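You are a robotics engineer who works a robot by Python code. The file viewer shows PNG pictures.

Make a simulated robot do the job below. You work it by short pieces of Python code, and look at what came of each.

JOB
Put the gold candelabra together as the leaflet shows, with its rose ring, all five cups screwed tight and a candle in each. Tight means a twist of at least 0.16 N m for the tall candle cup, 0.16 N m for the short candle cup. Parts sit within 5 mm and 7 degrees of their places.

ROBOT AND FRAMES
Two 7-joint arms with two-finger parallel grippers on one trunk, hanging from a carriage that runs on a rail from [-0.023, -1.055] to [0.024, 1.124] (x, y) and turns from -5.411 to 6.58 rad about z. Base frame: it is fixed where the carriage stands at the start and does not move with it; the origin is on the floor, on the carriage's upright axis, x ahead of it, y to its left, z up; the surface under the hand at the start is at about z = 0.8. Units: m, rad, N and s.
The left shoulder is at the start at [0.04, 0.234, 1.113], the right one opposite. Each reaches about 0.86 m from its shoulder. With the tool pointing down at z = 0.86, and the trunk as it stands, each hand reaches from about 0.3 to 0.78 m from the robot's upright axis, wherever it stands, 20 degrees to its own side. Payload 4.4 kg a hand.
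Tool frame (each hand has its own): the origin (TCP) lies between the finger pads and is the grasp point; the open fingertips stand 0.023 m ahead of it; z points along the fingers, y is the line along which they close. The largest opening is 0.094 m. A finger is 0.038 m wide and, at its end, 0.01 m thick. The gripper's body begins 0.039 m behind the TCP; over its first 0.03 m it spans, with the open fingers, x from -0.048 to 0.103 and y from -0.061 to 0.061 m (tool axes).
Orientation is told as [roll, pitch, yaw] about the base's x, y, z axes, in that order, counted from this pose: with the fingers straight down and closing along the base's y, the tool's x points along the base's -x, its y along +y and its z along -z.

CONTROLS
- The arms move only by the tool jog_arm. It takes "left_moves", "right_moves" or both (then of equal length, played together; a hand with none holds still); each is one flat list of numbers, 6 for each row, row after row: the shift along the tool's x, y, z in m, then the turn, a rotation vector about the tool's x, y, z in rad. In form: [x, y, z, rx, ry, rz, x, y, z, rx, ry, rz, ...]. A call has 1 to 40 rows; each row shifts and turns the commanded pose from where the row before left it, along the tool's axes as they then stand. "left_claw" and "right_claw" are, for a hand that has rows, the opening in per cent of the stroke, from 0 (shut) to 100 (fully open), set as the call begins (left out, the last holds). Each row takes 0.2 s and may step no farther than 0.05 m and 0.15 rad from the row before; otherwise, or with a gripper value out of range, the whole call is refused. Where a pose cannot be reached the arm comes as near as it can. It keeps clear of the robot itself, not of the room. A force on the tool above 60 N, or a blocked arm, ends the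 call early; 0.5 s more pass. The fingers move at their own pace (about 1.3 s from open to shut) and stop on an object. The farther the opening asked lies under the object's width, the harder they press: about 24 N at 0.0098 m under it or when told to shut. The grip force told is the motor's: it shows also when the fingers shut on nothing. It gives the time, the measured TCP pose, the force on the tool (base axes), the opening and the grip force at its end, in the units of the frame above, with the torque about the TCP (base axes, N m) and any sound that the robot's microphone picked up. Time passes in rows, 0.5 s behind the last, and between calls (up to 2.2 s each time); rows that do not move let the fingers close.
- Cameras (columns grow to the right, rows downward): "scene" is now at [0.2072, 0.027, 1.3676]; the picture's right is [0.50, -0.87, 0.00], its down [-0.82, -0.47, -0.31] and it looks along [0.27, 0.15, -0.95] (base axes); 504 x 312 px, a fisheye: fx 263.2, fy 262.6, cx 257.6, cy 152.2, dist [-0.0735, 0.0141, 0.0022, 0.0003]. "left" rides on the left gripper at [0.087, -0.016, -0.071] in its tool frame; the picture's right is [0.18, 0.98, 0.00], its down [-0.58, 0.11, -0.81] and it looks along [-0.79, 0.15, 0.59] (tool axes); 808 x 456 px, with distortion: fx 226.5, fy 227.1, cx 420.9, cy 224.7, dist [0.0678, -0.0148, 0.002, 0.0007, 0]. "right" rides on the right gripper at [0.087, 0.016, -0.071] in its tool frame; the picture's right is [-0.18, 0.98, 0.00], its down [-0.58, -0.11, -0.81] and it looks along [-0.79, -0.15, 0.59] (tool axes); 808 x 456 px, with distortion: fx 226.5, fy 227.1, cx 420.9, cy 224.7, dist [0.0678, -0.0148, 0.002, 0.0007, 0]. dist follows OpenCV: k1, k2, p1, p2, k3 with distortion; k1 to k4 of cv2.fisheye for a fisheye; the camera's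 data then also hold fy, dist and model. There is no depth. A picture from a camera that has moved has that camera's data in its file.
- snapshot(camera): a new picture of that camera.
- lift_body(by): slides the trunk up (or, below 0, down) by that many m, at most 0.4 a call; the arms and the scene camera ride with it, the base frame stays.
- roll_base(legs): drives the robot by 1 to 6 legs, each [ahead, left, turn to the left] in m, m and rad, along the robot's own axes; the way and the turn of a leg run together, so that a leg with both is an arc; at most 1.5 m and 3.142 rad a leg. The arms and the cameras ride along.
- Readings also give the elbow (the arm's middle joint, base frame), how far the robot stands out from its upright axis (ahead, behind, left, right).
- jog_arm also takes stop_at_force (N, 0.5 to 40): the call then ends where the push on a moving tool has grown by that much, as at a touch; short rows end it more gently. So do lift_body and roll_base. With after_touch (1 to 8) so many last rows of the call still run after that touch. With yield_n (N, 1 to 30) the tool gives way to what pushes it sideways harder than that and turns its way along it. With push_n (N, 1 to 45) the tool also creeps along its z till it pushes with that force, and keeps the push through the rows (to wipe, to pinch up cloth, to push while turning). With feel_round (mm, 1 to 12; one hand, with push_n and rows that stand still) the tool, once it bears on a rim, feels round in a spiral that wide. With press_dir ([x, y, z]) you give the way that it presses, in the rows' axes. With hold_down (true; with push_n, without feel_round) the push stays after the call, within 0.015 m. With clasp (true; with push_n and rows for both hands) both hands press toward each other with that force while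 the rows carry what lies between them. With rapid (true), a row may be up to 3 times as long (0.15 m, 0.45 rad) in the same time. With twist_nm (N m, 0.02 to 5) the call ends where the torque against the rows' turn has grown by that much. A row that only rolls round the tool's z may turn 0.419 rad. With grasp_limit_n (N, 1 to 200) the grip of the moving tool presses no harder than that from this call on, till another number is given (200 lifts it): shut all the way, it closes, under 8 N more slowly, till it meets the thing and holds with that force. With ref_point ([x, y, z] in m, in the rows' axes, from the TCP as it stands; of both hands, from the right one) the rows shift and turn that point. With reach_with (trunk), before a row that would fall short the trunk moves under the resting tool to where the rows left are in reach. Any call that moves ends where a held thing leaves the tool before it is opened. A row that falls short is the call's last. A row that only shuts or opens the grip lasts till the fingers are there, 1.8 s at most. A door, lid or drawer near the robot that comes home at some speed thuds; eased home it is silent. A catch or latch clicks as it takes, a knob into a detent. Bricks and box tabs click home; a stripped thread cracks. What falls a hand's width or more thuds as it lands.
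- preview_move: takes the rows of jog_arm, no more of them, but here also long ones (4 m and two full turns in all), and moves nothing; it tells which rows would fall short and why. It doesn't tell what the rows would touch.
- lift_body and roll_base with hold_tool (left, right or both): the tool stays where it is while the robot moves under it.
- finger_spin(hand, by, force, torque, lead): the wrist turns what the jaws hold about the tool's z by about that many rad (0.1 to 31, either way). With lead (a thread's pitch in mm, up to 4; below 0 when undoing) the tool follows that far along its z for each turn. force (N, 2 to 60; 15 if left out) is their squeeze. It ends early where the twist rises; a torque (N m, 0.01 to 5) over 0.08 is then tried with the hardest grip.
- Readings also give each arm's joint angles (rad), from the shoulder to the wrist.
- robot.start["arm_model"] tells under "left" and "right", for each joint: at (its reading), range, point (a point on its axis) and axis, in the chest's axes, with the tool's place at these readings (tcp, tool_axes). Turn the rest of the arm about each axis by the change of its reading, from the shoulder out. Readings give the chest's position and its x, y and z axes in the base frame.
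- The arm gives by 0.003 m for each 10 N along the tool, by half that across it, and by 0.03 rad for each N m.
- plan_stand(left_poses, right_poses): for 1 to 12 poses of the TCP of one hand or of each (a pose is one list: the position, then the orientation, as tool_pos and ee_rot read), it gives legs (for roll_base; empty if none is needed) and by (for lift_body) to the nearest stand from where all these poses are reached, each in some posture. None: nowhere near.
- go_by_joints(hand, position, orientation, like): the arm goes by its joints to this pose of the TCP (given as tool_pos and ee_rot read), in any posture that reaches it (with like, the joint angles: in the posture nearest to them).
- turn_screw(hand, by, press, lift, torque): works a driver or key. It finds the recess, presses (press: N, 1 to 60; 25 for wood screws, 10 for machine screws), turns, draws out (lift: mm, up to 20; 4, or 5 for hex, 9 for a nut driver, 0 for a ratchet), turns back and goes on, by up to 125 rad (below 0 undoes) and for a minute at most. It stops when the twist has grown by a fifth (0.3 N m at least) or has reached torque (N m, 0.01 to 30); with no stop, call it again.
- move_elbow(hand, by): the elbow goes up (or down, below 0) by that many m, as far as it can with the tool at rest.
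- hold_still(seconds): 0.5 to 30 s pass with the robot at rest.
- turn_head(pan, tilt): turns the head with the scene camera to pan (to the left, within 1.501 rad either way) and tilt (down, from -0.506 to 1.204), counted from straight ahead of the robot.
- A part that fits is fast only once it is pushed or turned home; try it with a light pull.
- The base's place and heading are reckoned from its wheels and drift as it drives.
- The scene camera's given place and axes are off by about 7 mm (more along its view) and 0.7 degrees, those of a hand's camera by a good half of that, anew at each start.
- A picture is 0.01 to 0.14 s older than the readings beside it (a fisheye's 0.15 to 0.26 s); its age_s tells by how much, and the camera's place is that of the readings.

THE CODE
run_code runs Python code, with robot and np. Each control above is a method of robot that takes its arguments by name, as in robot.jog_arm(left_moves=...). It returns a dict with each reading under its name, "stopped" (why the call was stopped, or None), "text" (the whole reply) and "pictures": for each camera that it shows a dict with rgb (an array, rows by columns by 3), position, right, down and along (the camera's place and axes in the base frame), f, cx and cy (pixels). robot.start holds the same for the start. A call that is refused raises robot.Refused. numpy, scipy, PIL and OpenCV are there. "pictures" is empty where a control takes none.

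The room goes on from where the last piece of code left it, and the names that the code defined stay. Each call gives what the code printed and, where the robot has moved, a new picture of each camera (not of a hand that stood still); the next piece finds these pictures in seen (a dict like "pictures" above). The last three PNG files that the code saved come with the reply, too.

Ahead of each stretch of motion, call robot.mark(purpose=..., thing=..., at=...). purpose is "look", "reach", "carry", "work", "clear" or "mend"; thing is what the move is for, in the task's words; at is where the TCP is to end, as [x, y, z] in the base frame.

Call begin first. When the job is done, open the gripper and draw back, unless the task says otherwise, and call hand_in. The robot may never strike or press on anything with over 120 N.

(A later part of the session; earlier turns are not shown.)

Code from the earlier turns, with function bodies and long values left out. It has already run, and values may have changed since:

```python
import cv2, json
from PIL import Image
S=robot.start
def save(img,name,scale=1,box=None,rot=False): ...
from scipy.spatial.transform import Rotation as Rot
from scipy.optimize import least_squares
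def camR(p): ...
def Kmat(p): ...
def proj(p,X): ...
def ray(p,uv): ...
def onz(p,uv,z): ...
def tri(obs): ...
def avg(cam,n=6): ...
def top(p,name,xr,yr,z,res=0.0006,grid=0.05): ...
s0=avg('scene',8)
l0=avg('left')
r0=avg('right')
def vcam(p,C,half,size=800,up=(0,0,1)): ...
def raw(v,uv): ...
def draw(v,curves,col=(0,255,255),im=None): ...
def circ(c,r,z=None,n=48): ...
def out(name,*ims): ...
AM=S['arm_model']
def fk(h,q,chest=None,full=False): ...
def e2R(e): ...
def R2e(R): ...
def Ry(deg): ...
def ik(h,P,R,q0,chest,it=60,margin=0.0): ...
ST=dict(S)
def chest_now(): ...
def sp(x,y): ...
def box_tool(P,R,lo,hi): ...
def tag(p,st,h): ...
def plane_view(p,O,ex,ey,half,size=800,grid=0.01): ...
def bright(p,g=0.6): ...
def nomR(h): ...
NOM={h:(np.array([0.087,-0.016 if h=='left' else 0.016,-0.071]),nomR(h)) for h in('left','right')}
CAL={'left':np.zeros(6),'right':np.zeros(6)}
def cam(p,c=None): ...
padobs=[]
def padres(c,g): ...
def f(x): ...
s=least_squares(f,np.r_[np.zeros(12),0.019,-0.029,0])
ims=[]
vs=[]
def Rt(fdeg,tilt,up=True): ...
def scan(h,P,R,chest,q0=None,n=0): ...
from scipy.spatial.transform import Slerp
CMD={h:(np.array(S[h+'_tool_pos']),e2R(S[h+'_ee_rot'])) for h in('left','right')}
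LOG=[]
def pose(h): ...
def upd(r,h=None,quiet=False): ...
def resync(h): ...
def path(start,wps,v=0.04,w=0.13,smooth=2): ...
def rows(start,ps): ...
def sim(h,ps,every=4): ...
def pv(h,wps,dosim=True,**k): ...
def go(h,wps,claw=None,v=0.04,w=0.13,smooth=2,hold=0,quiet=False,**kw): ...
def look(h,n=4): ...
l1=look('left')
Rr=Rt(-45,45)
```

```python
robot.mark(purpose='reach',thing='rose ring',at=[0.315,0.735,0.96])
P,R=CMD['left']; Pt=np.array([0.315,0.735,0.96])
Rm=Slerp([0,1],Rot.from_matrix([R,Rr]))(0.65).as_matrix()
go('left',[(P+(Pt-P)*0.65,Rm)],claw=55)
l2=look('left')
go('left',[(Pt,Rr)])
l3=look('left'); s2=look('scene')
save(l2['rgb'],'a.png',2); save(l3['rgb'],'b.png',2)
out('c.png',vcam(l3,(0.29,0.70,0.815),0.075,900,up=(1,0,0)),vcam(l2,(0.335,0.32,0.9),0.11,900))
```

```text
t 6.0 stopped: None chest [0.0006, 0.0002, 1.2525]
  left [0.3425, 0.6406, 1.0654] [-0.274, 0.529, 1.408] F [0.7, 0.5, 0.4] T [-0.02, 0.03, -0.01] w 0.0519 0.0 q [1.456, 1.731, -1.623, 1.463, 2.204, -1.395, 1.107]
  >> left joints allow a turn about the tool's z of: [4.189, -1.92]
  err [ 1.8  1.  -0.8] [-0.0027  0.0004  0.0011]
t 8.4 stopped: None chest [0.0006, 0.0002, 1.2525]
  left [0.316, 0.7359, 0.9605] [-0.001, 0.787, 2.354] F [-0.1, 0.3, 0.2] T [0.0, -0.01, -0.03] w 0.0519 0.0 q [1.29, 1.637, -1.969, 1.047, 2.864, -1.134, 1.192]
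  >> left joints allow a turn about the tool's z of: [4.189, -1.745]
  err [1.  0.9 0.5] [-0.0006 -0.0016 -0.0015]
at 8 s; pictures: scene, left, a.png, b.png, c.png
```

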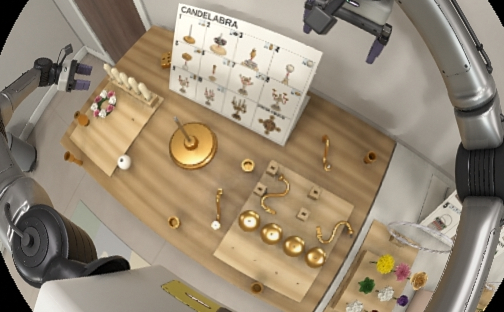

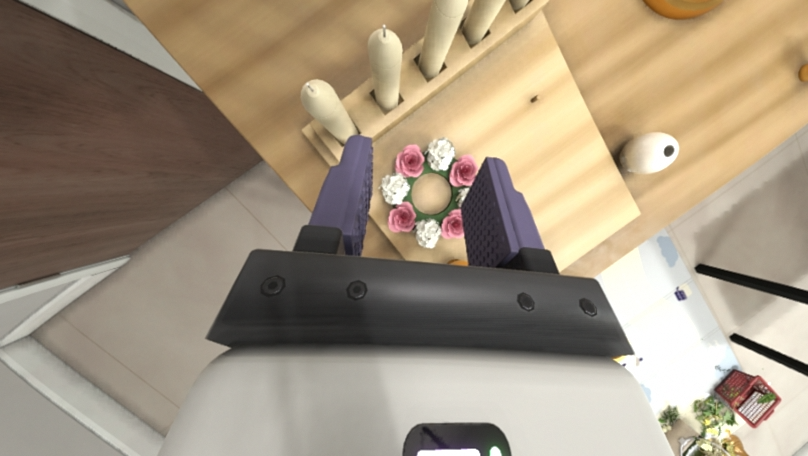

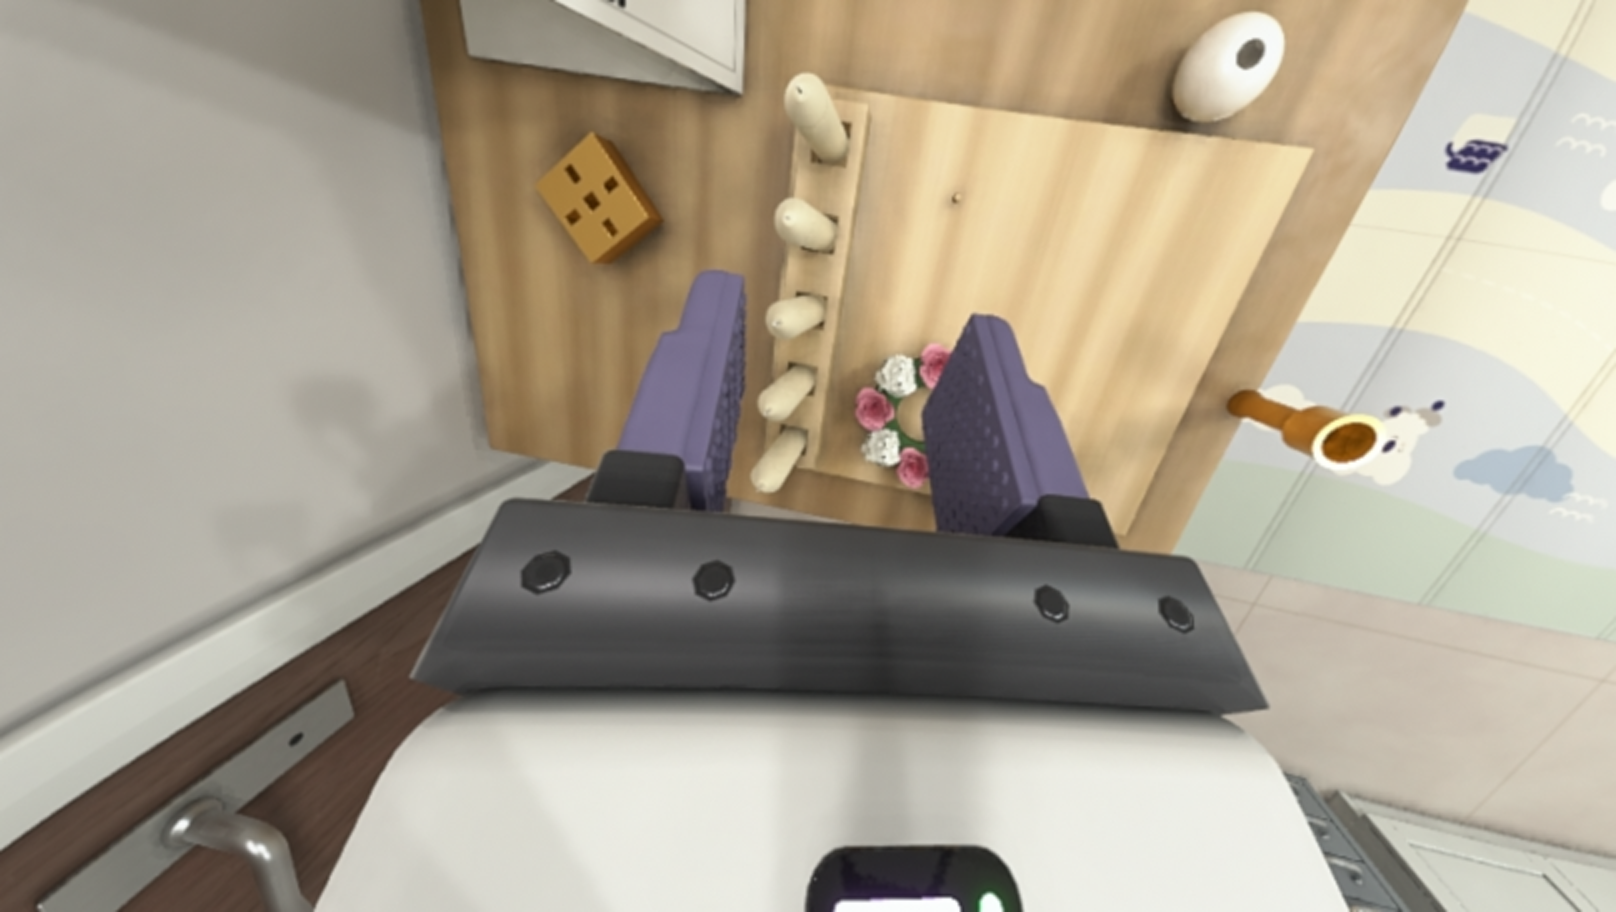

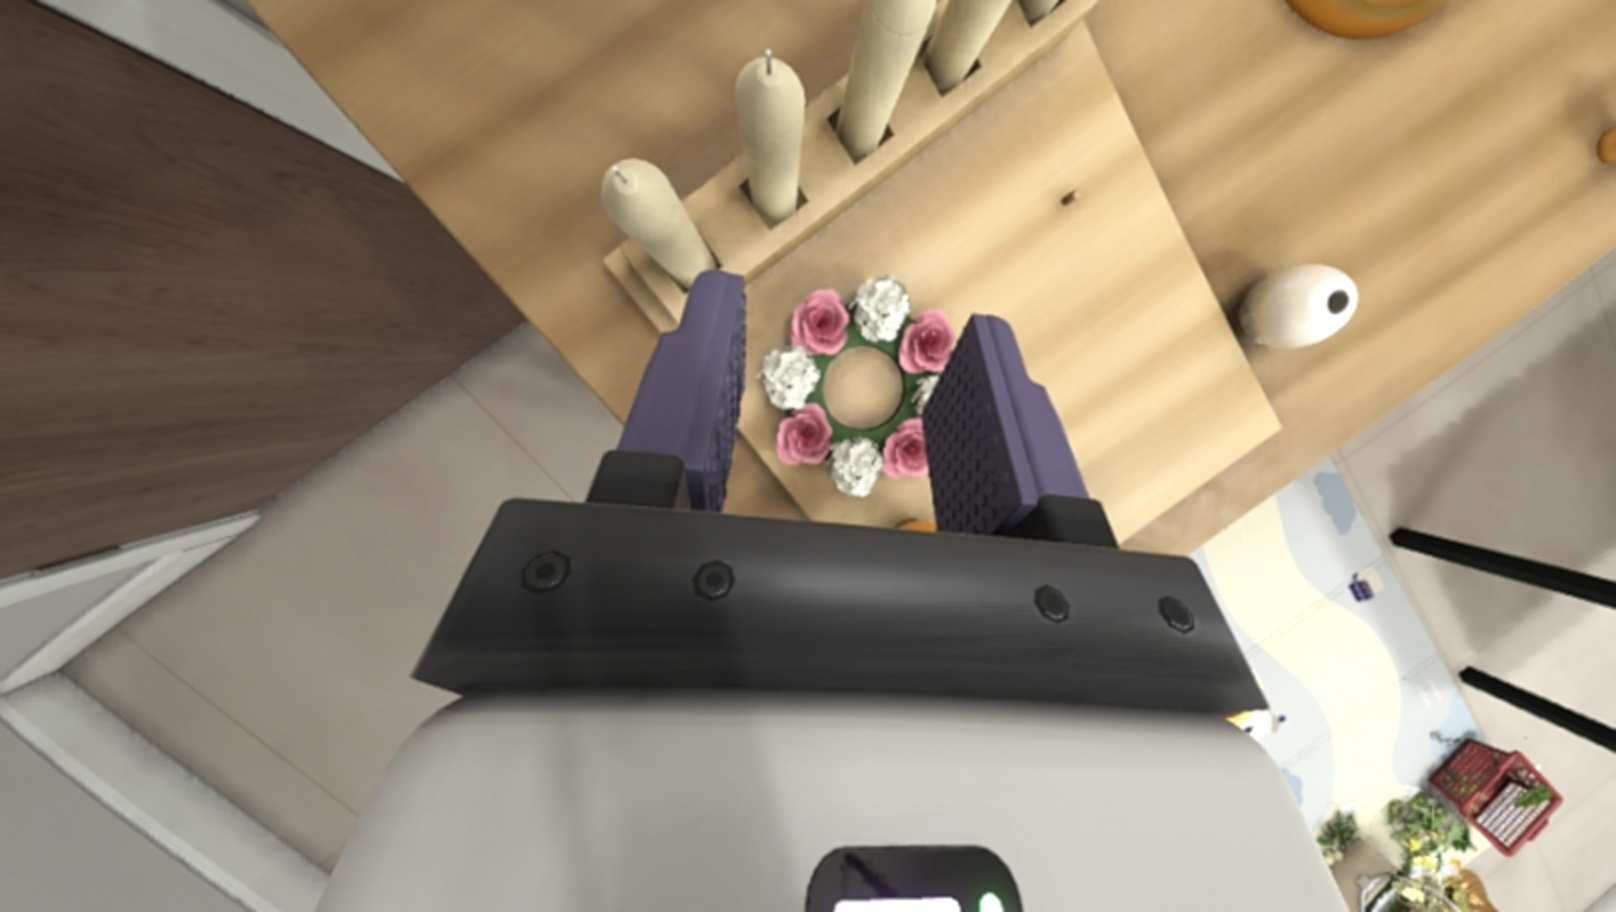

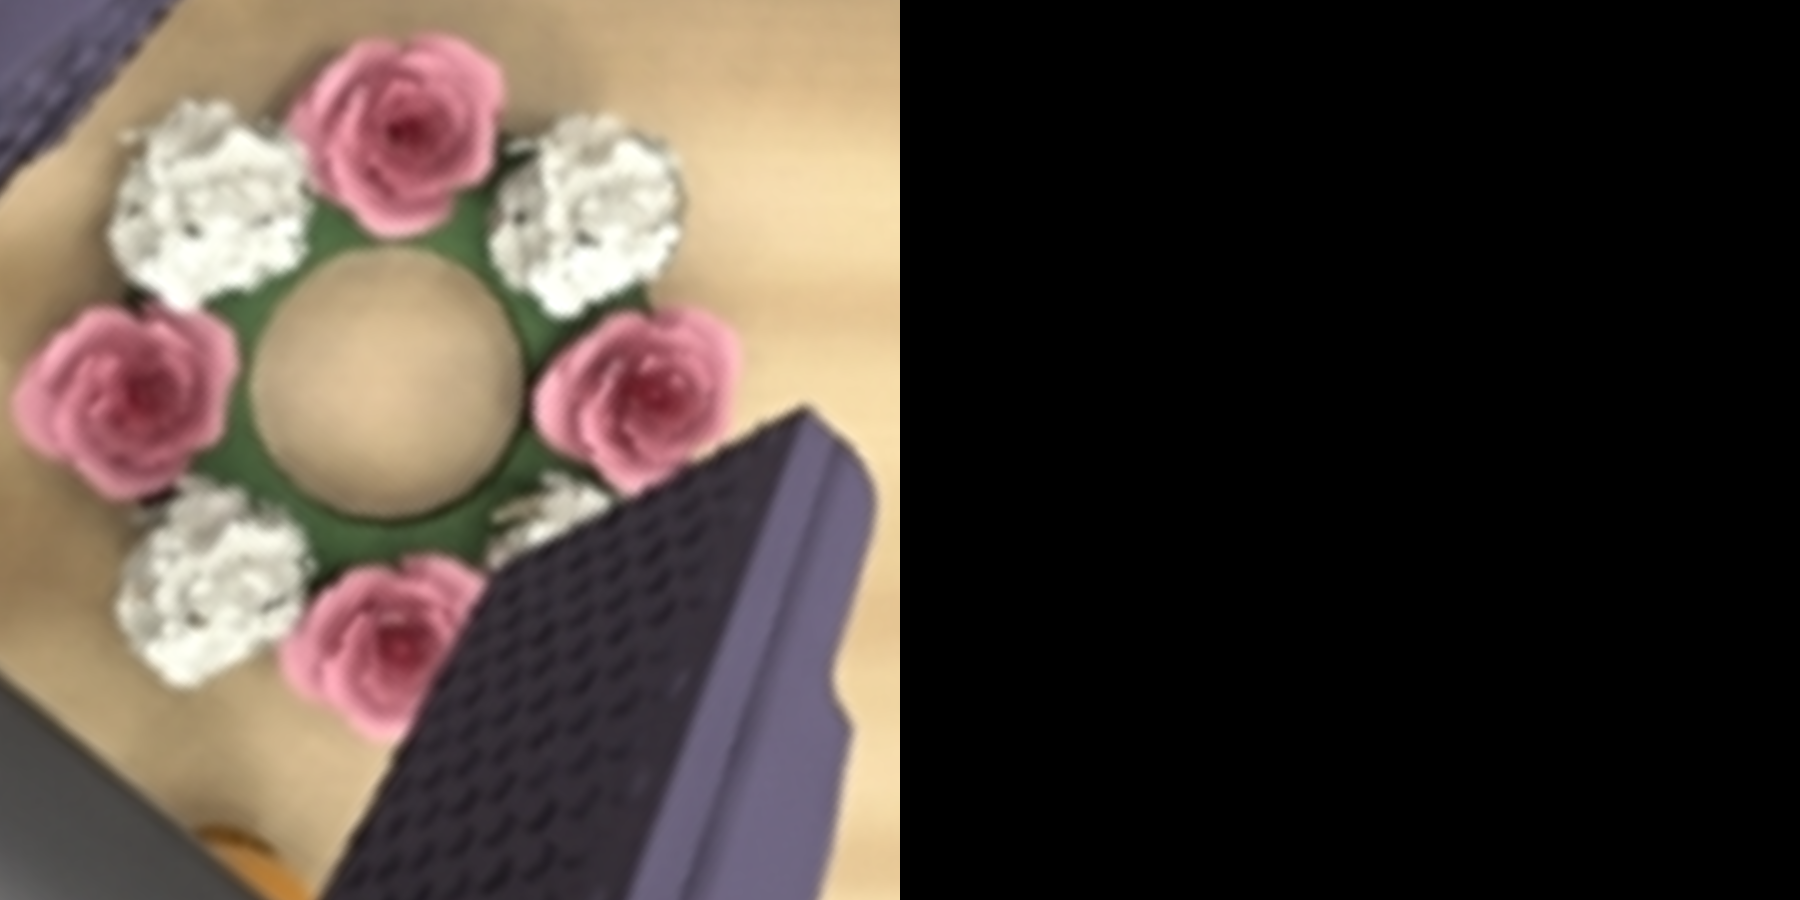

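```python
def h2(x,y): return (x/2-.25,y/2-.25)
print('tray FR',tri([(l2,h2(1312,149)),(l3,h2(1281,428))]))
print('pin',tri([(l2,h2(957,198)),(l3,h2(1071,196))]))
print('ball hole',tri([(l2,h2(1250,53)),(l3,h2(1338,301))]))
print('hub c',tri([(l2,h2(591,200)),(cam(l0),(469.5,151.5)),(l1,(463,113.5))]))
print('leaf',tri([(l2,h2(743,93)),(cam(l0),(445.3,86.5)),(l1,(441,52.5))]))
print('rose+x',tri([(l2,h2(873,408)),(l3,h2(823,322))]))
print('wick5',tri([(l2,h2(761,481)),(l3,h2(613,168))]),'wick4',tri([(l2,h2(765,408)),(l3,h2(768,51))]))
print('table BL',tri([(l2,h2(489,447)),(l1,(521,168))]))
def patches(name,Xs,ps,half=0.012,size=200,zfix=None):
    rowsI=[]
    for p in ps:
        rw=[]
        for X in Xs:
            im=plane_view(cam(p),np.array(X,float),np.array([0,-1.,0]),np.array([-1.,0,0]),half,size,0)
            cv2.drawMarker(im,(size//2,size//2),(0,255,255),0,9,1); im[:,0]=0; im[0]=0; rw.append(im)
        rowsI.append(np.concatenate(rw,1))
    Image.fromarray(np.concatenate(rowsI,0)).save(name)
top(l2,'a.png',(0.02,0.68),(0.42,0.85),0.8,res=0.0005)
top(l3,'b.png',(0.02,0.68),(0.42,0.85),0.8,res=0.0005)
top(cam(l0),'c.png',(0.25,0.68),(0.05,0.85),0.8,res=0.0005)
```

```text
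tray FR (array([0.1167, 0.5133, 0.8043]), [array([1.2, 0.4]), array([-0.5, -0.9])])
pin (array([0.3125, 0.558 , 0.8106]), [array([0.2, 0. ]), array([-0.1, -0.2])])
ball hole (array([0.1842, 0.4844, 0.8363]), [array([0.8, 0.2]), array([-0.4, -0.6])])
hub c (array([0.563 , 0.5918, 0.818 ]), [array([ 2.7, -0.2]), array([0.5, 0.6]), array([-0.4,  1.2])])
leaf (array([0.4648, 0.5154, 0.8043]), [array([-0.6, -0.3]), array([ 0. , -0.7]), array([0.1, 0.1])])
rose+x (array([0.3427, 0.7068, 0.8194]), [array([0.6, 0.1]), array([-0.6, -0.8])])
wick5 (array([0.4057, 0.7415, 0.911 ]), [array([-1.5,  0.5]), array([3.6, 2.6])]) wick4 (array([0.4028, 0.6893, 0.9184]), [array([-0.,  0.]), array([0., 0.])])
table BL (array([0.6813, 0.8064, 0.8156]), [array([-0.1,  0.1]), array([-0.1, -0.1])])
at 8 s; pictures: a.png, b.png, c.png
```

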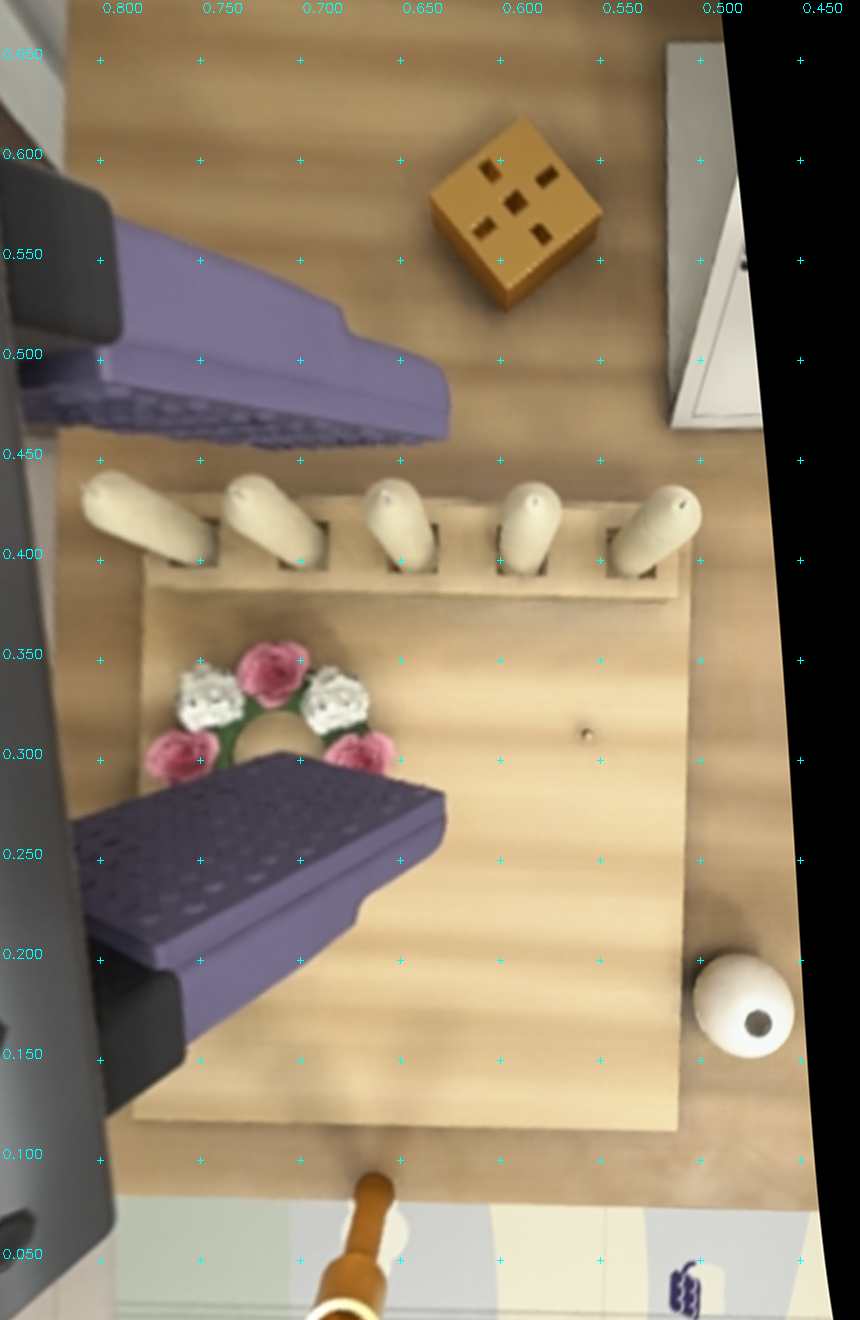

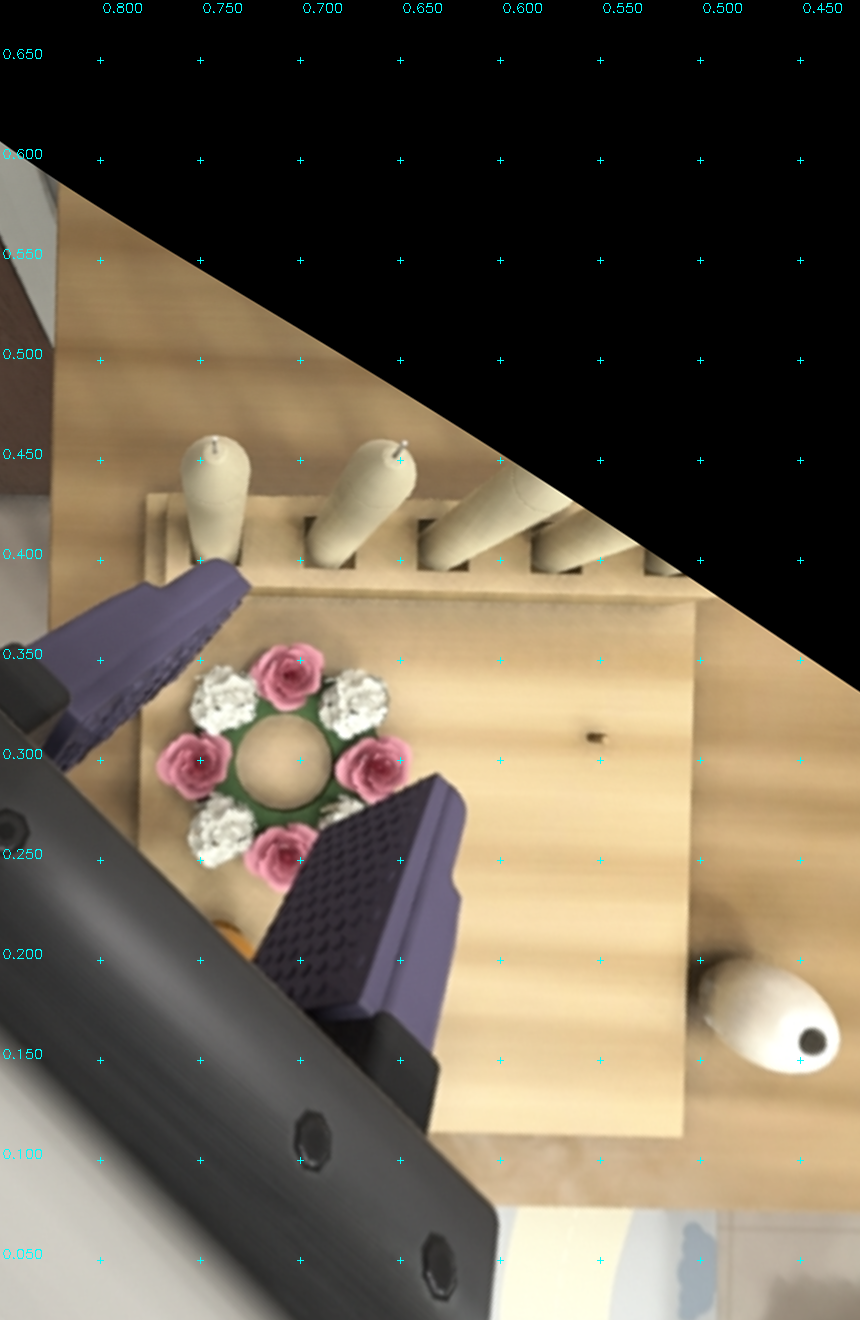

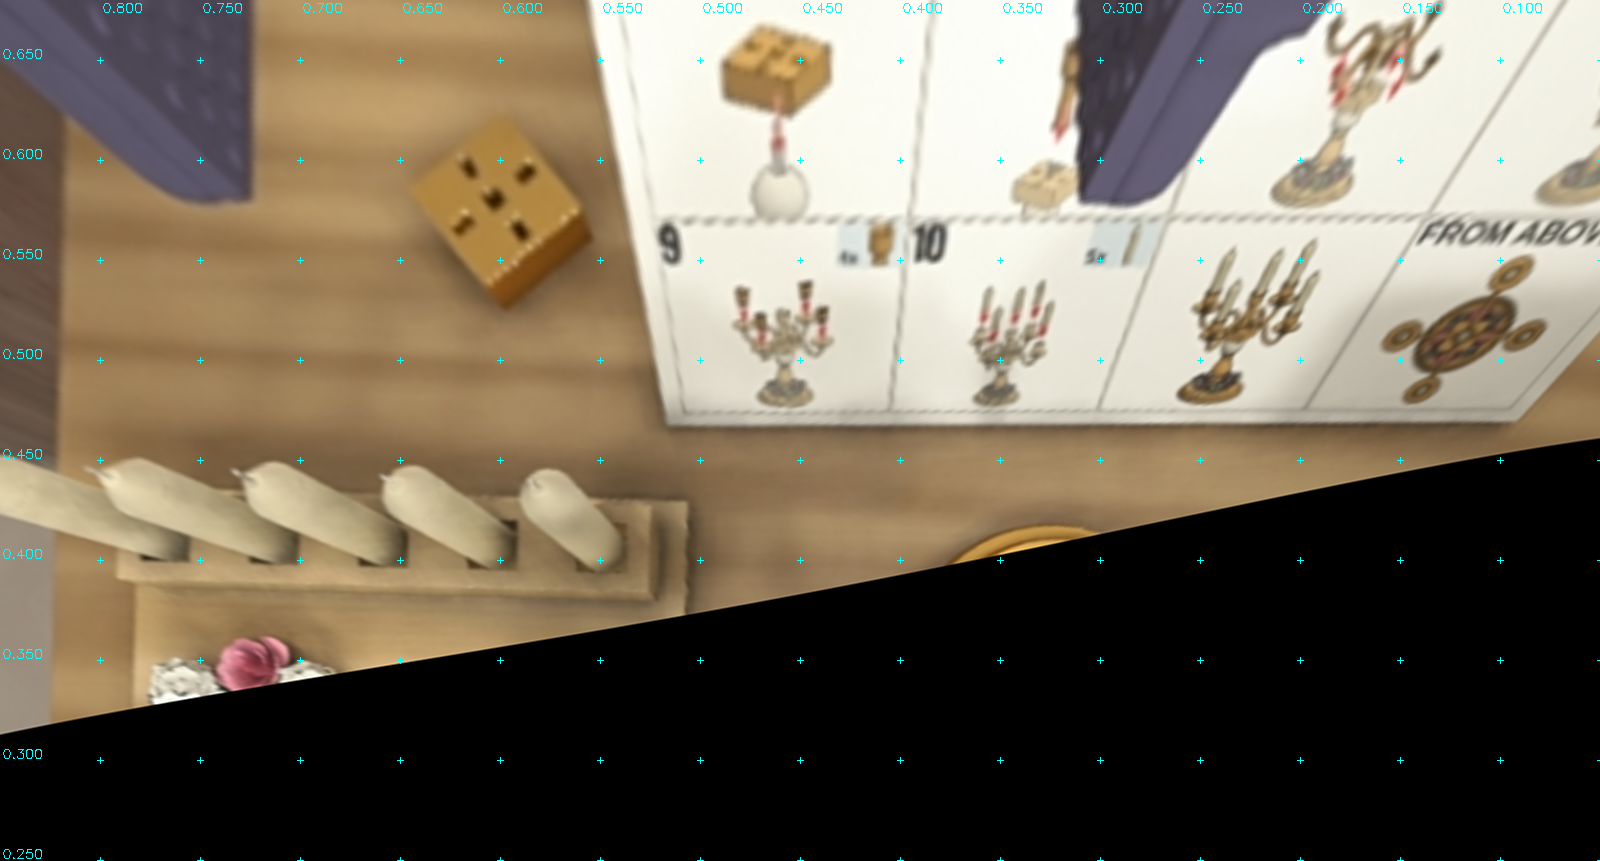

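```python
OBS={}
def addtop(p,d,xr1=0.68,yr1=0.85,res=0.0005,z=0.8):
    for k,(c,r) in d.items(): OBS.setdefault(k,[]).append((p,proj(p,[xr1-r*res,yr1-c*res,z])[0]))
addtop(l2,dict(hA=(521,117),hB=(430,197),hC=(602,211),hD=(511,291),h0=(516,202),h1=(489,170),h2=(547,176),h3=(484,228),h4=(542,234),hDb=(507,311),leaf=(671,428),tFR=(678,1130),tBR=(691,503),pin=(585,736),ball=(758,1023),k4=(328,570),k3=(438,572),k2=(547,575),rx=(276,673),ry=(183,757),w4=(229,490),w3=(385,494),w2=(535,497)))
addtop(l3,dict(tFR=(683,1136),pin=(603,739),ball=(812,1042),k4=(355,568),k3=(468,571),k2=(581,573),rx=(290,676),ry=(199,765),w4=(405,442)))
addtop(cam(l0),dict(hA=(503,117),hB=(411,191),hC=(583,208),hD=(492,283),h0=(492,199),h1=(468,166),h2=(526,173),h3=(462,225),h4=(520,232),hDb=(506,308),leaf=(668,425),tBR=(688,501),w4=(84,467),w3=(231,470),w2=(379,476),rx=(256,662)))
def BA(zc=(),sig=0.5,show=True):
    keys=[k for k in OBS if len(OBS[k])>1]; X0=[tri([(cam(p),uv) for p,uv in OBS[k]])[0] for k in keys]
    pics={p['id']:p for k in keys for p,uv in OBS[k]}; ids=list(pics)
    grp={i:[(j,uv) for j,k in enumerate(keys) for p,uv in OBS[k] if p['id']==i] for i in ids}
    def f(x):
        c={'left':x[:6],'right':x[6:12]}; d=x[16:16+6*len(ids)].reshape(-1,6); X=x[16+6*len(ids):].reshape(-1,3); o=[]
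        for n,i in enumerate(ids):
            p=dict(pics[i]); p['P']=p['P']+d[n,:3]; p['R']=Rot.from_rotvec(d[n,3:]).as_matrix()@p['R']
            o.append(((proj(cam(p,c[p['hand']]),X[[j for j,_ in grp[i]]])-np.array([uv for _,uv in grp[i]]))/sig).ravel())
        pr=[]
        for p,s,k,uv in padobs:
            Xp=[(-x[12],x[15]),(x[12],x[15]),(x[12],x[13])][k]
            pr+=list((proj(cam(p,c[p['hand']]),p['P']+p['R']@np.array([Xp[0],s*(p['w']/2+x[14]),Xp[1]]))[0]-uv)/0.5)
        zz=[(X[keys.index(a)][2]-X[keys.index(b)][2])/0.0003 for a,b in zc]
        return np.concatenate(o+[pr,zz,x[:3]/.004,x[3:6]/.005,x[6:9]/.004,x[9:12]/.005,[x[14]/.0005,(x[15]-.023)/.001],(d[:,:3]/.0004).ravel(),(d[:,3:]/.001).ravel()])
    s=least_squares(f,np.r_[CAL['left'],CAL['right'],.0182,-.0273,0,.023,np.zeros(6*len(ids)),np.ravel(X0)],loss='soft_l1',f_scale=2,x_scale=0.001)
    sd=np.sqrt(np.diag(np.linalg.inv(s.jac.T@s.jac)))
    CAL['left']=s.x[:6].copy(); CAL['right']=s.x[6:12].copy(); print('L',s.x[:6],sd[:6],'\nR',s.x[6:12],sd[6:12],'\n',s.x[12:16],'rms',np.sqrt(np.mean(s.fun**2)))
    PT={}
    for k in keys:
        X,e=tri([(cam(p),uv) for p,uv in OBS[k]]); PT[k]=X
        if show: print(k,X,np.abs(e).max())
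    return PT
ZC=[('hA','hB'),('hA','hC'),('hA','hD'),('tFR','tBR'),('k4','k3'),('k3','k2'),('w4','w3'),('w3','w2'),('hDb','leaf')]
PT=BA(ZC)
l3=cam(l3); l2=cam(l2)
c=np.array([0.301,0.7075,0.81])
v=vcam(l3,c,0.075,900,up=(1,0,0)); v2=vcam(l2,c,0.075,900,up=(1,0,0))
out('a.png',*[draw(w,[circ(c,0.023),circ(c,0.05)]) for w in(v,v2)])
```

```text
L [-0.0068 -0.0007  0.0036 -0.0029 -0.0031 -0.0047] [0.0008 0.0003 0.0013 0.0016 0.002  0.0022] 
R [ 0.0063  0.0022  0.0023 -0.0064 -0.0028  0.0021] [0.0009 0.0005 0.0013 0.0025 0.0037 0.0033] 
 [ 0.0183 -0.0279  0.0007  0.023 ] rms 0.6239526662162951
hA [0.6002 0.5903 0.8255] 0.4
hB [0.5633 0.6324 0.8267] 0.5
hC [0.557  0.5525 0.8258] 0.0
hD [0.5205 0.5947 0.8262] 0.7
h0 [0.5572 0.5928 0.8315] 0.0
h1 [0.5741 0.6051 0.8286] 0.2
h2 [0.5715 0.5783 0.8282] 0.0
h3 [0.5464 0.6074 0.8297] 0.1
h4 [0.5438 0.5807 0.8293] 0.2
hDb [0.5208 0.596  0.8061] 0.1
leaf [0.4627 0.5155 0.808 ] 0.1
tFR [0.1156 0.5106 0.8059] 0.5
tBR [0.4258 0.5055 0.8078] 0.2
pin [0.312  0.5585 0.8165] 0.0
ball [0.1834 0.4832 0.8379] 0.6
k4 [0.3894 0.6792 0.8286] 0.1
k3 [0.3885 0.6283 0.8285] 0.1
k2 [0.3873 0.578  0.8294] 0.2
rx [0.3425 0.7065 0.8224] 2.3
ry [0.3012 0.7491 0.8215] 0.8
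w4 [0.3999 0.6915 0.9268] 1.1
w3 [0.3975 0.6388 0.9318] 0.5
w2 [0.3968 0.5906 0.9297] 0.1
at 8 s; pictures: a.png
```

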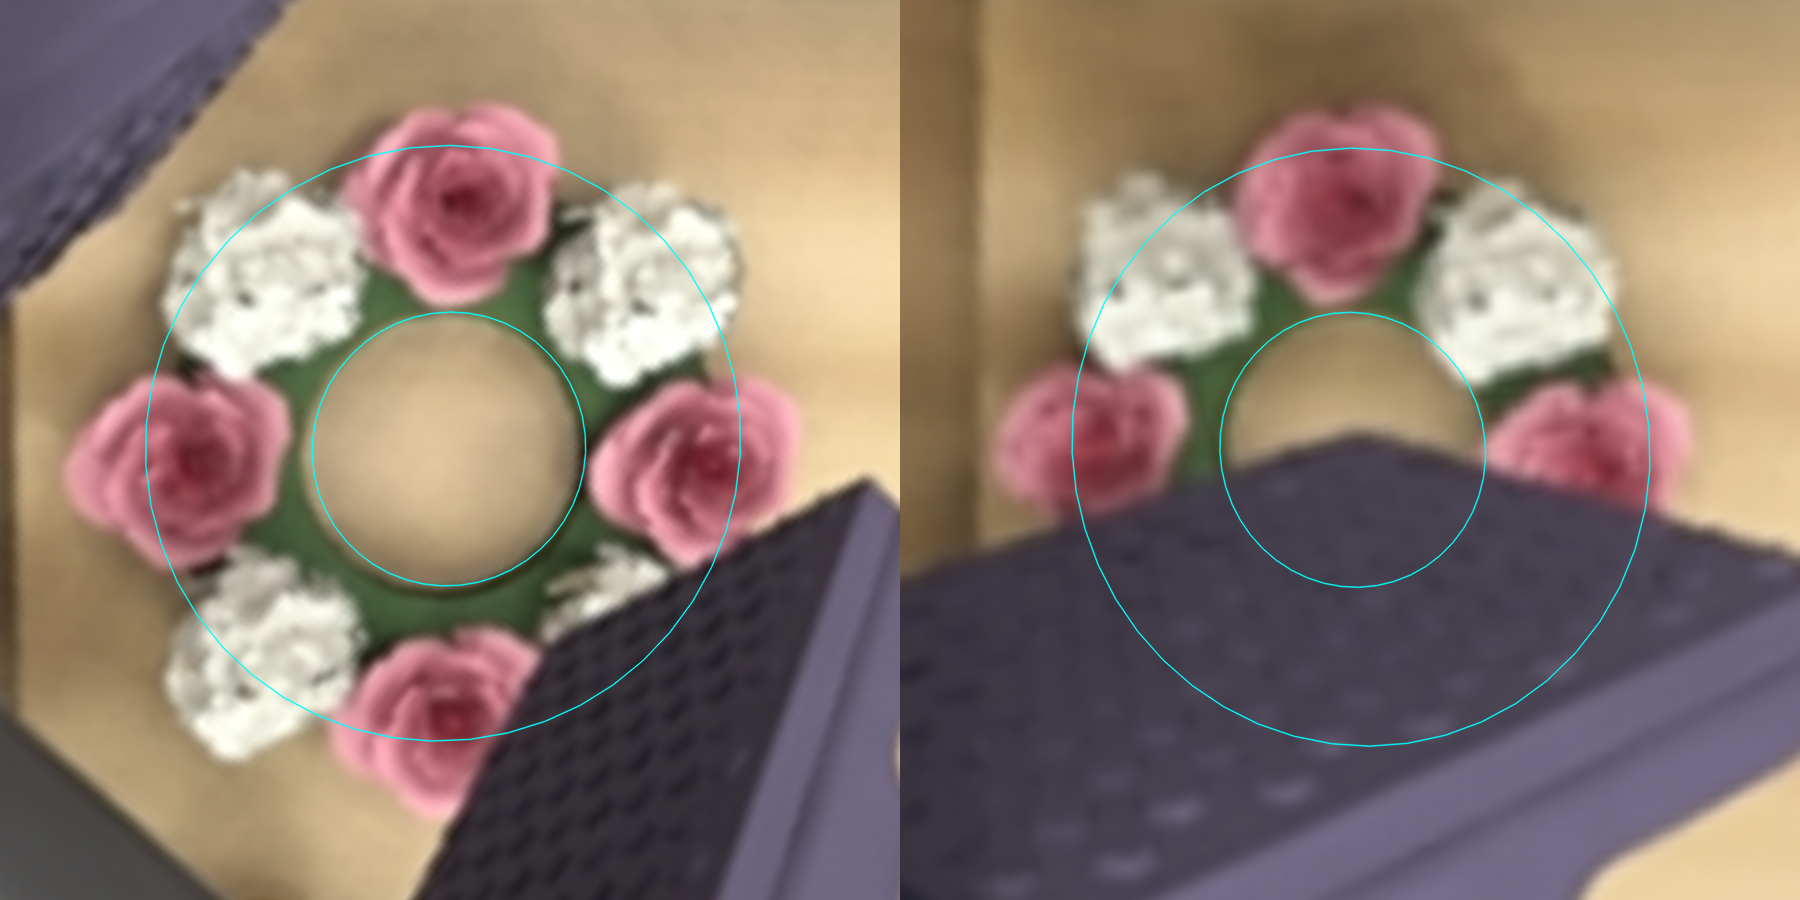

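```python
G=np.array([0.3251,0.7372,0.8385])
robot.mark(purpose='reach',thing='rose ring',at=G.tolist())
go('left',[(G+[0,0,0.028],Rr)],claw=57,v=0.03)
l4=look('left')
c=np.array([0.3005,0.708,0.812])
v=vcam(l4,c+[0.01,0.01,0],0.08,900,up=(1,0,0))
P,R=G,Rr; cs=[]
for sg in(-1,1): cs+=box_tool(P,R,(-.0183,sg*.027,-.028),(.0183,sg*.037,.023))
out('a.png',draw(v,[circ(c,0.023),circ(c,0.047)]+cs))
```

```text
t 9.8 stopped: None chest [0.0006, 0.0002, 1.2525]
  left [0.3175, 0.7346, 0.945] [-0.001, 0.787, 2.358] F [-0.5, 0.2, 0.4] T [0.02, -0.02, -0.02] w 0.0542 0.0 q [1.695, 1.616, -2.398, 1.018, 2.88, -1.129, 1.168]
  >> left hand out of reach, approached as far as the arm can: row 2 (row 2: joint 3, 5 at its end (1 is at the shoulder); short by 0.007 m and 0.0 rad) | left joints allow a turn about the tool's z of: [4.189, -1.745]
  err [-7.6 -2.6 78.5] [-0.0006 -0.0016  0.0025]
at 10 s; pictures: scene, left, a.png
```

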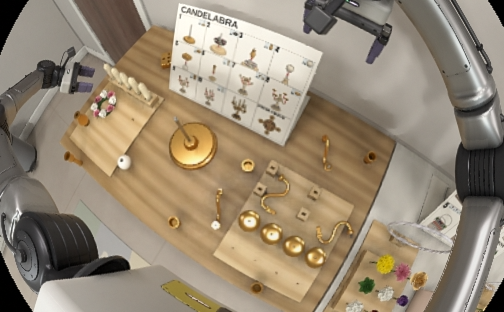

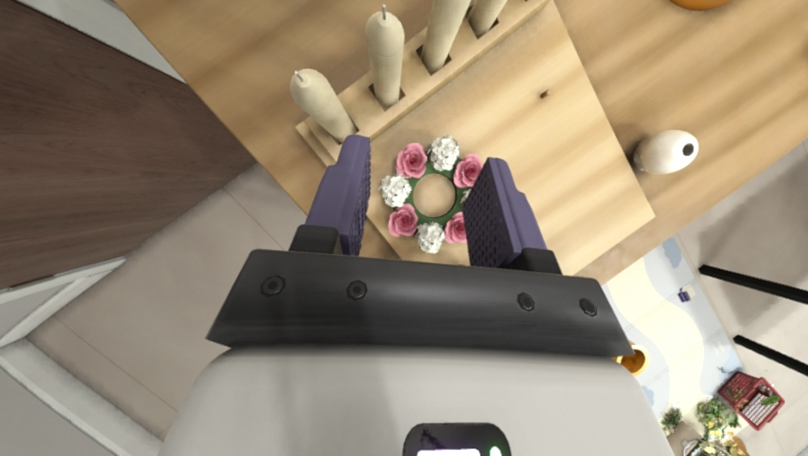

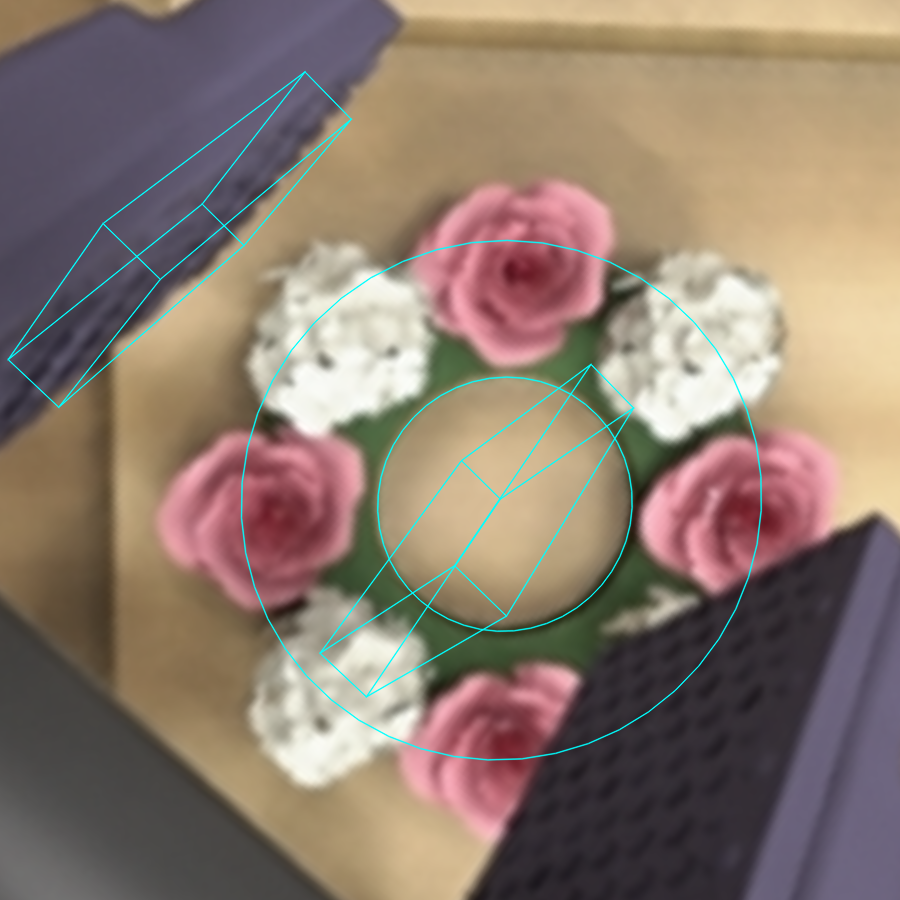

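```python
def short(r): return 'out of reach' in r['text']
def go(h,wps,claw=None,v=0.04,w=0.13,smooth=2,hold=0,quiet=False,check=True,**kw):
    ps=path(CMD[h],wps,v,w,smooth) if wps else []
    if check and ps:
        pp=ps if len(ps)<=40 else ps[1::2]+[ps[-1]]
        t=robot.preview_move(**{h+'_moves':rows(CMD[h],pp)})['text']
        if 'every row is in reach' not in t: raise RuntimeError('PREVIEW: '+t)
    ps=ps+[ps[-1] if ps else CMD[h]]*hold
    while ps:
        part,ps=ps[:40],ps[40:]
        a={h+'_moves':rows(CMD[h],part)}
        if claw is not None: a[h+'_claw']=float(claw)
        r=robot.jog_arm(**a,**kw); upd(r,h,quiet or bool(ps))
        if short(r): resync(h); raise RuntimeError('SHORT: '+r['text'])
        if r['stopped'] or any(k in kw for k in('push_n','yield_n')):
            resync(h)
            if r['stopped']:
                if ps: print('STOP',r['stopped'])
                break
        else: CMD[h]=part[-1]
    P,R=pose(h)
    if not quiet: print('  err',np.round((P-CMD[h][0])*1000,1),np.round(Rot.from_matrix(R@CMD[h][1].T).as_rotvec(),4))
    return r
resync('left')
def unit(d): return np.array([np.cos(np.radians(d)),np.sin(np.radians(d)),0])
RC=np.array([0.3005,0.708,0])
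for fd in(-45,-55,-67.5,-80):
    G=RC+0.038*unit(fd+90)-0.0033*unit(fd)+[0,0,0.8385]
    for lift in(0.0,0.07,0.14):
        q,e,pts=scan('left',G,Rt(fd,45),(np.array([0,0,1.1124+lift]),np.eye(3))); print(fd,lift,np.round(q,2),round(e,3))
    pv('left',[(G+[0,0,0.09],Rt(fd,45)),(G,Rt(fd,45))],dosim=False)
```

```text
-45 0.0 [ 1.76  1.66 -2.28  1.04  2.71 -1.18  1.3 ] 0.0
-45 0.07 [ 1.67  1.61 -2.41  1.08  2.86 -1.03  1.17] 0.028
-45 0.14 [ 1.57  1.59 -2.41  1.16  2.86 -0.87  1.16] 0.073
5 rows
left hand would fall short: row 1, 2, 3, 4, 5 (row 1: joint 3, 5 at its end (1 is at the shoulder); short by 0.007 m and 0.0 rad; another posture of the arm reaches the last pose; with reach_with the robot looks for a place from which the rows are in reach)
-55 0.0 [ 1.73  1.57 -2.34  0.94  2.78 -1.31  1.14] 0.0
-55 0.07 [ 0.59  1.43 -1.32  0.76  2.85 -1.31  1.02] 0.0
-55 0.14 [ 0.54  1.17 -1.22  0.36  2.79 -1.45  0.91] 0.0
6 rows
left hand would fall short: row 2, 3, 4, 5, 6 (row 2: joint 3, 5 at its end (1 is at the shoulder); short by 0.013 m and 0.087 rad; another posture of the arm reaches the last pose; with reach_with the robot looks for a place from which the rows are in reach)
-67.5 0.0 [ 1.68  1.46 -2.41  0.82  2.84 -1.47  0.95] 0.0
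-67.5 0.07 [ 0.87  1.34 -1.64  0.61  2.83 -1.5   0.86] 0.0
-67.5 0.14 [ 0.67  1.1  -1.46  0.24  2.8  -1.59  0.75] 0.01
8 rows
left hand would fall short: row 2, 3, 4, 5, 6, 7, 8 (row 2: joint 3, 5 at its end (1 is at the shoulder); short by 0.006 m and 0.087 rad; the last pose is in reach with the trunk moved by -0.05 m; with reach_with the robot looks for a place from which the rows are in reach)
-80 0.0 [ 1.58  1.38 -2.38  0.73  2.83 -1.61  0.78] 0.0
-80 0.07 [ 1.02  1.23 -1.91  0.45  2.86 -1.66  0.68] 0.0
-80 0.14 [ 0.81  1.16 -1.75  0.4   2.86 -1.57  0.63] 0.021
9 rows
left hand would fall short: row 2, 3, 4, 5, 6, 7, 8, 9 (row 2: joint 3, 5 at its end (1 is at the shoulder); short by 0.005 m and 0.087 rad; the last pose is in reach with the trunk moved by -0.05 m; with reach_with the robot looks for a place from which the rows are in reach)
at 10 s; pictures: scene
```

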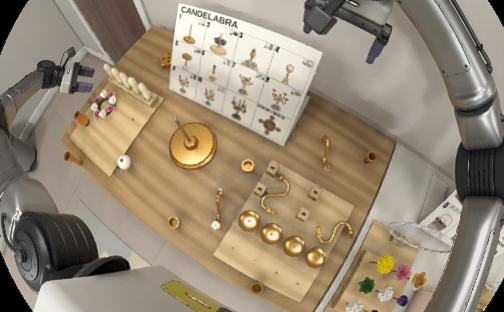

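```python
G=RC+0.038*unit(45)-0.0033*unit(-45)+[0,0,0.8385]
def marg(h,q):
    lim=np.array(AM[h]['range']); return np.min(np.minimum(q-lim[:,0],lim[:,1]-q))
def ikbest(h,P,R,q0,ch):
    for m in(0.4,0.3,0.2,0.1,0.03):
        q,e,pts=ik(h,np.array(P,float),R,q0,ch,it=80,margin=m)
        if e<1e-3 and marg(h,q)>m-0.02: return m,q,pts
    return -1,q,pts
q0=[1.3,1.6,-1.8,1.5,2.3,-1.2,1.2]
for y in(0,0.1,0.2,0.3):
  for lift in(0.0,0.07,0.14):
    ch=(np.array([0,y,1.1124+lift]),np.eye(3)); o=[]
    for P,R in((G,Rr),([0.362,0.347,0.85],Rr),([0.362,0.347,1.03],Rr),([0.373,0.32,0.85],Rt(-90,45)),([0.373,0.32,1.03],Rt(-90,45)),([0.557,0.593,0.825],Ry(0)),([0.085,0.663,0.88],Ry(0)),([0.335,0.32,1.08],Ry(0))):
        o.append(ikbest('left',P,R,q0,ch)[0])
    print(y,lift,o)
```

```text
0 0.0 [0.1, 0.1, 0.03, 0.4, 0.3, 0.4, 0.2, 0.1]
0 0.07 [-1, -1, 0.03, 0.4, 0.3, 0.4, 0.4, 0.03]
0 0.14 [-1, 0.1, 0.1, 0.4, 0.3, 0.4, 0.4, 0.03]
0.1 0.0 [0.3, -1, -1, 0.3, 0.2, 0.4, 0.1, 0.1]
0.1 0.07 [-1, -1, -1, 0.4, 0.2, 0.4, 0.2, 0.03]
0.1 0.14 [-1, -1, -1, 0.4, 0.2, 0.4, 0.3, 0.03]
0.2 0.0 [0.4, -1, -1, 0.2, 0.1, 0.4, -1, 0.1]
0.2 0.07 [0.2, -1, -1, 0.3, 0.1, 0.4, -1, 0.1]
0.2 0.14 [-1, -1, -1, 0.4, 0.2, 0.4, 0.03, 0.1]
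0.3 0.0 [0.3, -1, -1, -1, 0.2, 0.4, -1, 0.3]
0.3 0.07 [0.4, -1, -1, -1, 0.1, 0.4, -1, 0.2]
0.3 0.14 [0.4, -1, -1, -1, -1, 0.4, -1, 0.2]
at 10 s; pictures: none, as the robot has not moved
```

```python
robot.mark(purpose='reach',thing='rose ring',at=G.tolist())
r=upd(robot.lift_body(by=-0.14,hold_tool='left')); resync('left'); resync('right')
go('left',[(G+[0,0,0.028],Rr)],v=0.03)
l5=look('left')
v=vcam(l5,c+[0.01,0.01,0],0.08,900,up=(1,0,0))
P,R=G,Rr; cs=[]
for sg in(-1,1): cs+=box_tool(P,R,(-.0183,sg*.027,-.028),(.0183,sg*.037,.023))
out('a.png',draw(v,[circ(c,0.023),circ(c,0.047)]+cs))
```

```text
t 13.9 stopped: None chest [-0.0005, -0.0011, 1.1126]
  left [0.3178, 0.7338, 0.9465] [-0.001, 0.787, 2.358] F [0.1, 0.1, 0.4] T [0.0, -0.01, -0.01] w 0.0542 0.1 q [1.833, 1.803, -1.89, 1.19, 2.327, -1.384, 1.642]
  right [0.5139, 0.0624, 1.1055] [0.002, 0.0, 0.001] F [-0.1, -0.1, -0.3] T [-0.01, -0.01, -0.01] w 0.0939 0.0 q [1.588, 0.037, -1.131, 1.386, 1.503, -2.005, 1.337]
t 15.2 stopped: None chest [-0.0005, -0.0011, 1.1126]
  left [0.326, 0.7363, 0.8649] [0.001, 0.787, 2.356] F [-0.7, 0.8, -0.1] T [0.02, -0.01, 0.01] w 0.0542 0.0 q [1.785, 1.709, -2.176, 1.084, 2.576, -1.225, 1.401]
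  >> left joints allow a turn about the tool's z of: [4.538, -1.571]
  err [ 1.  -0.9 -1.6] [-0.0016 -0.0006 -0.0009]
at 15 s; pictures: scene, right, left, a.png
```

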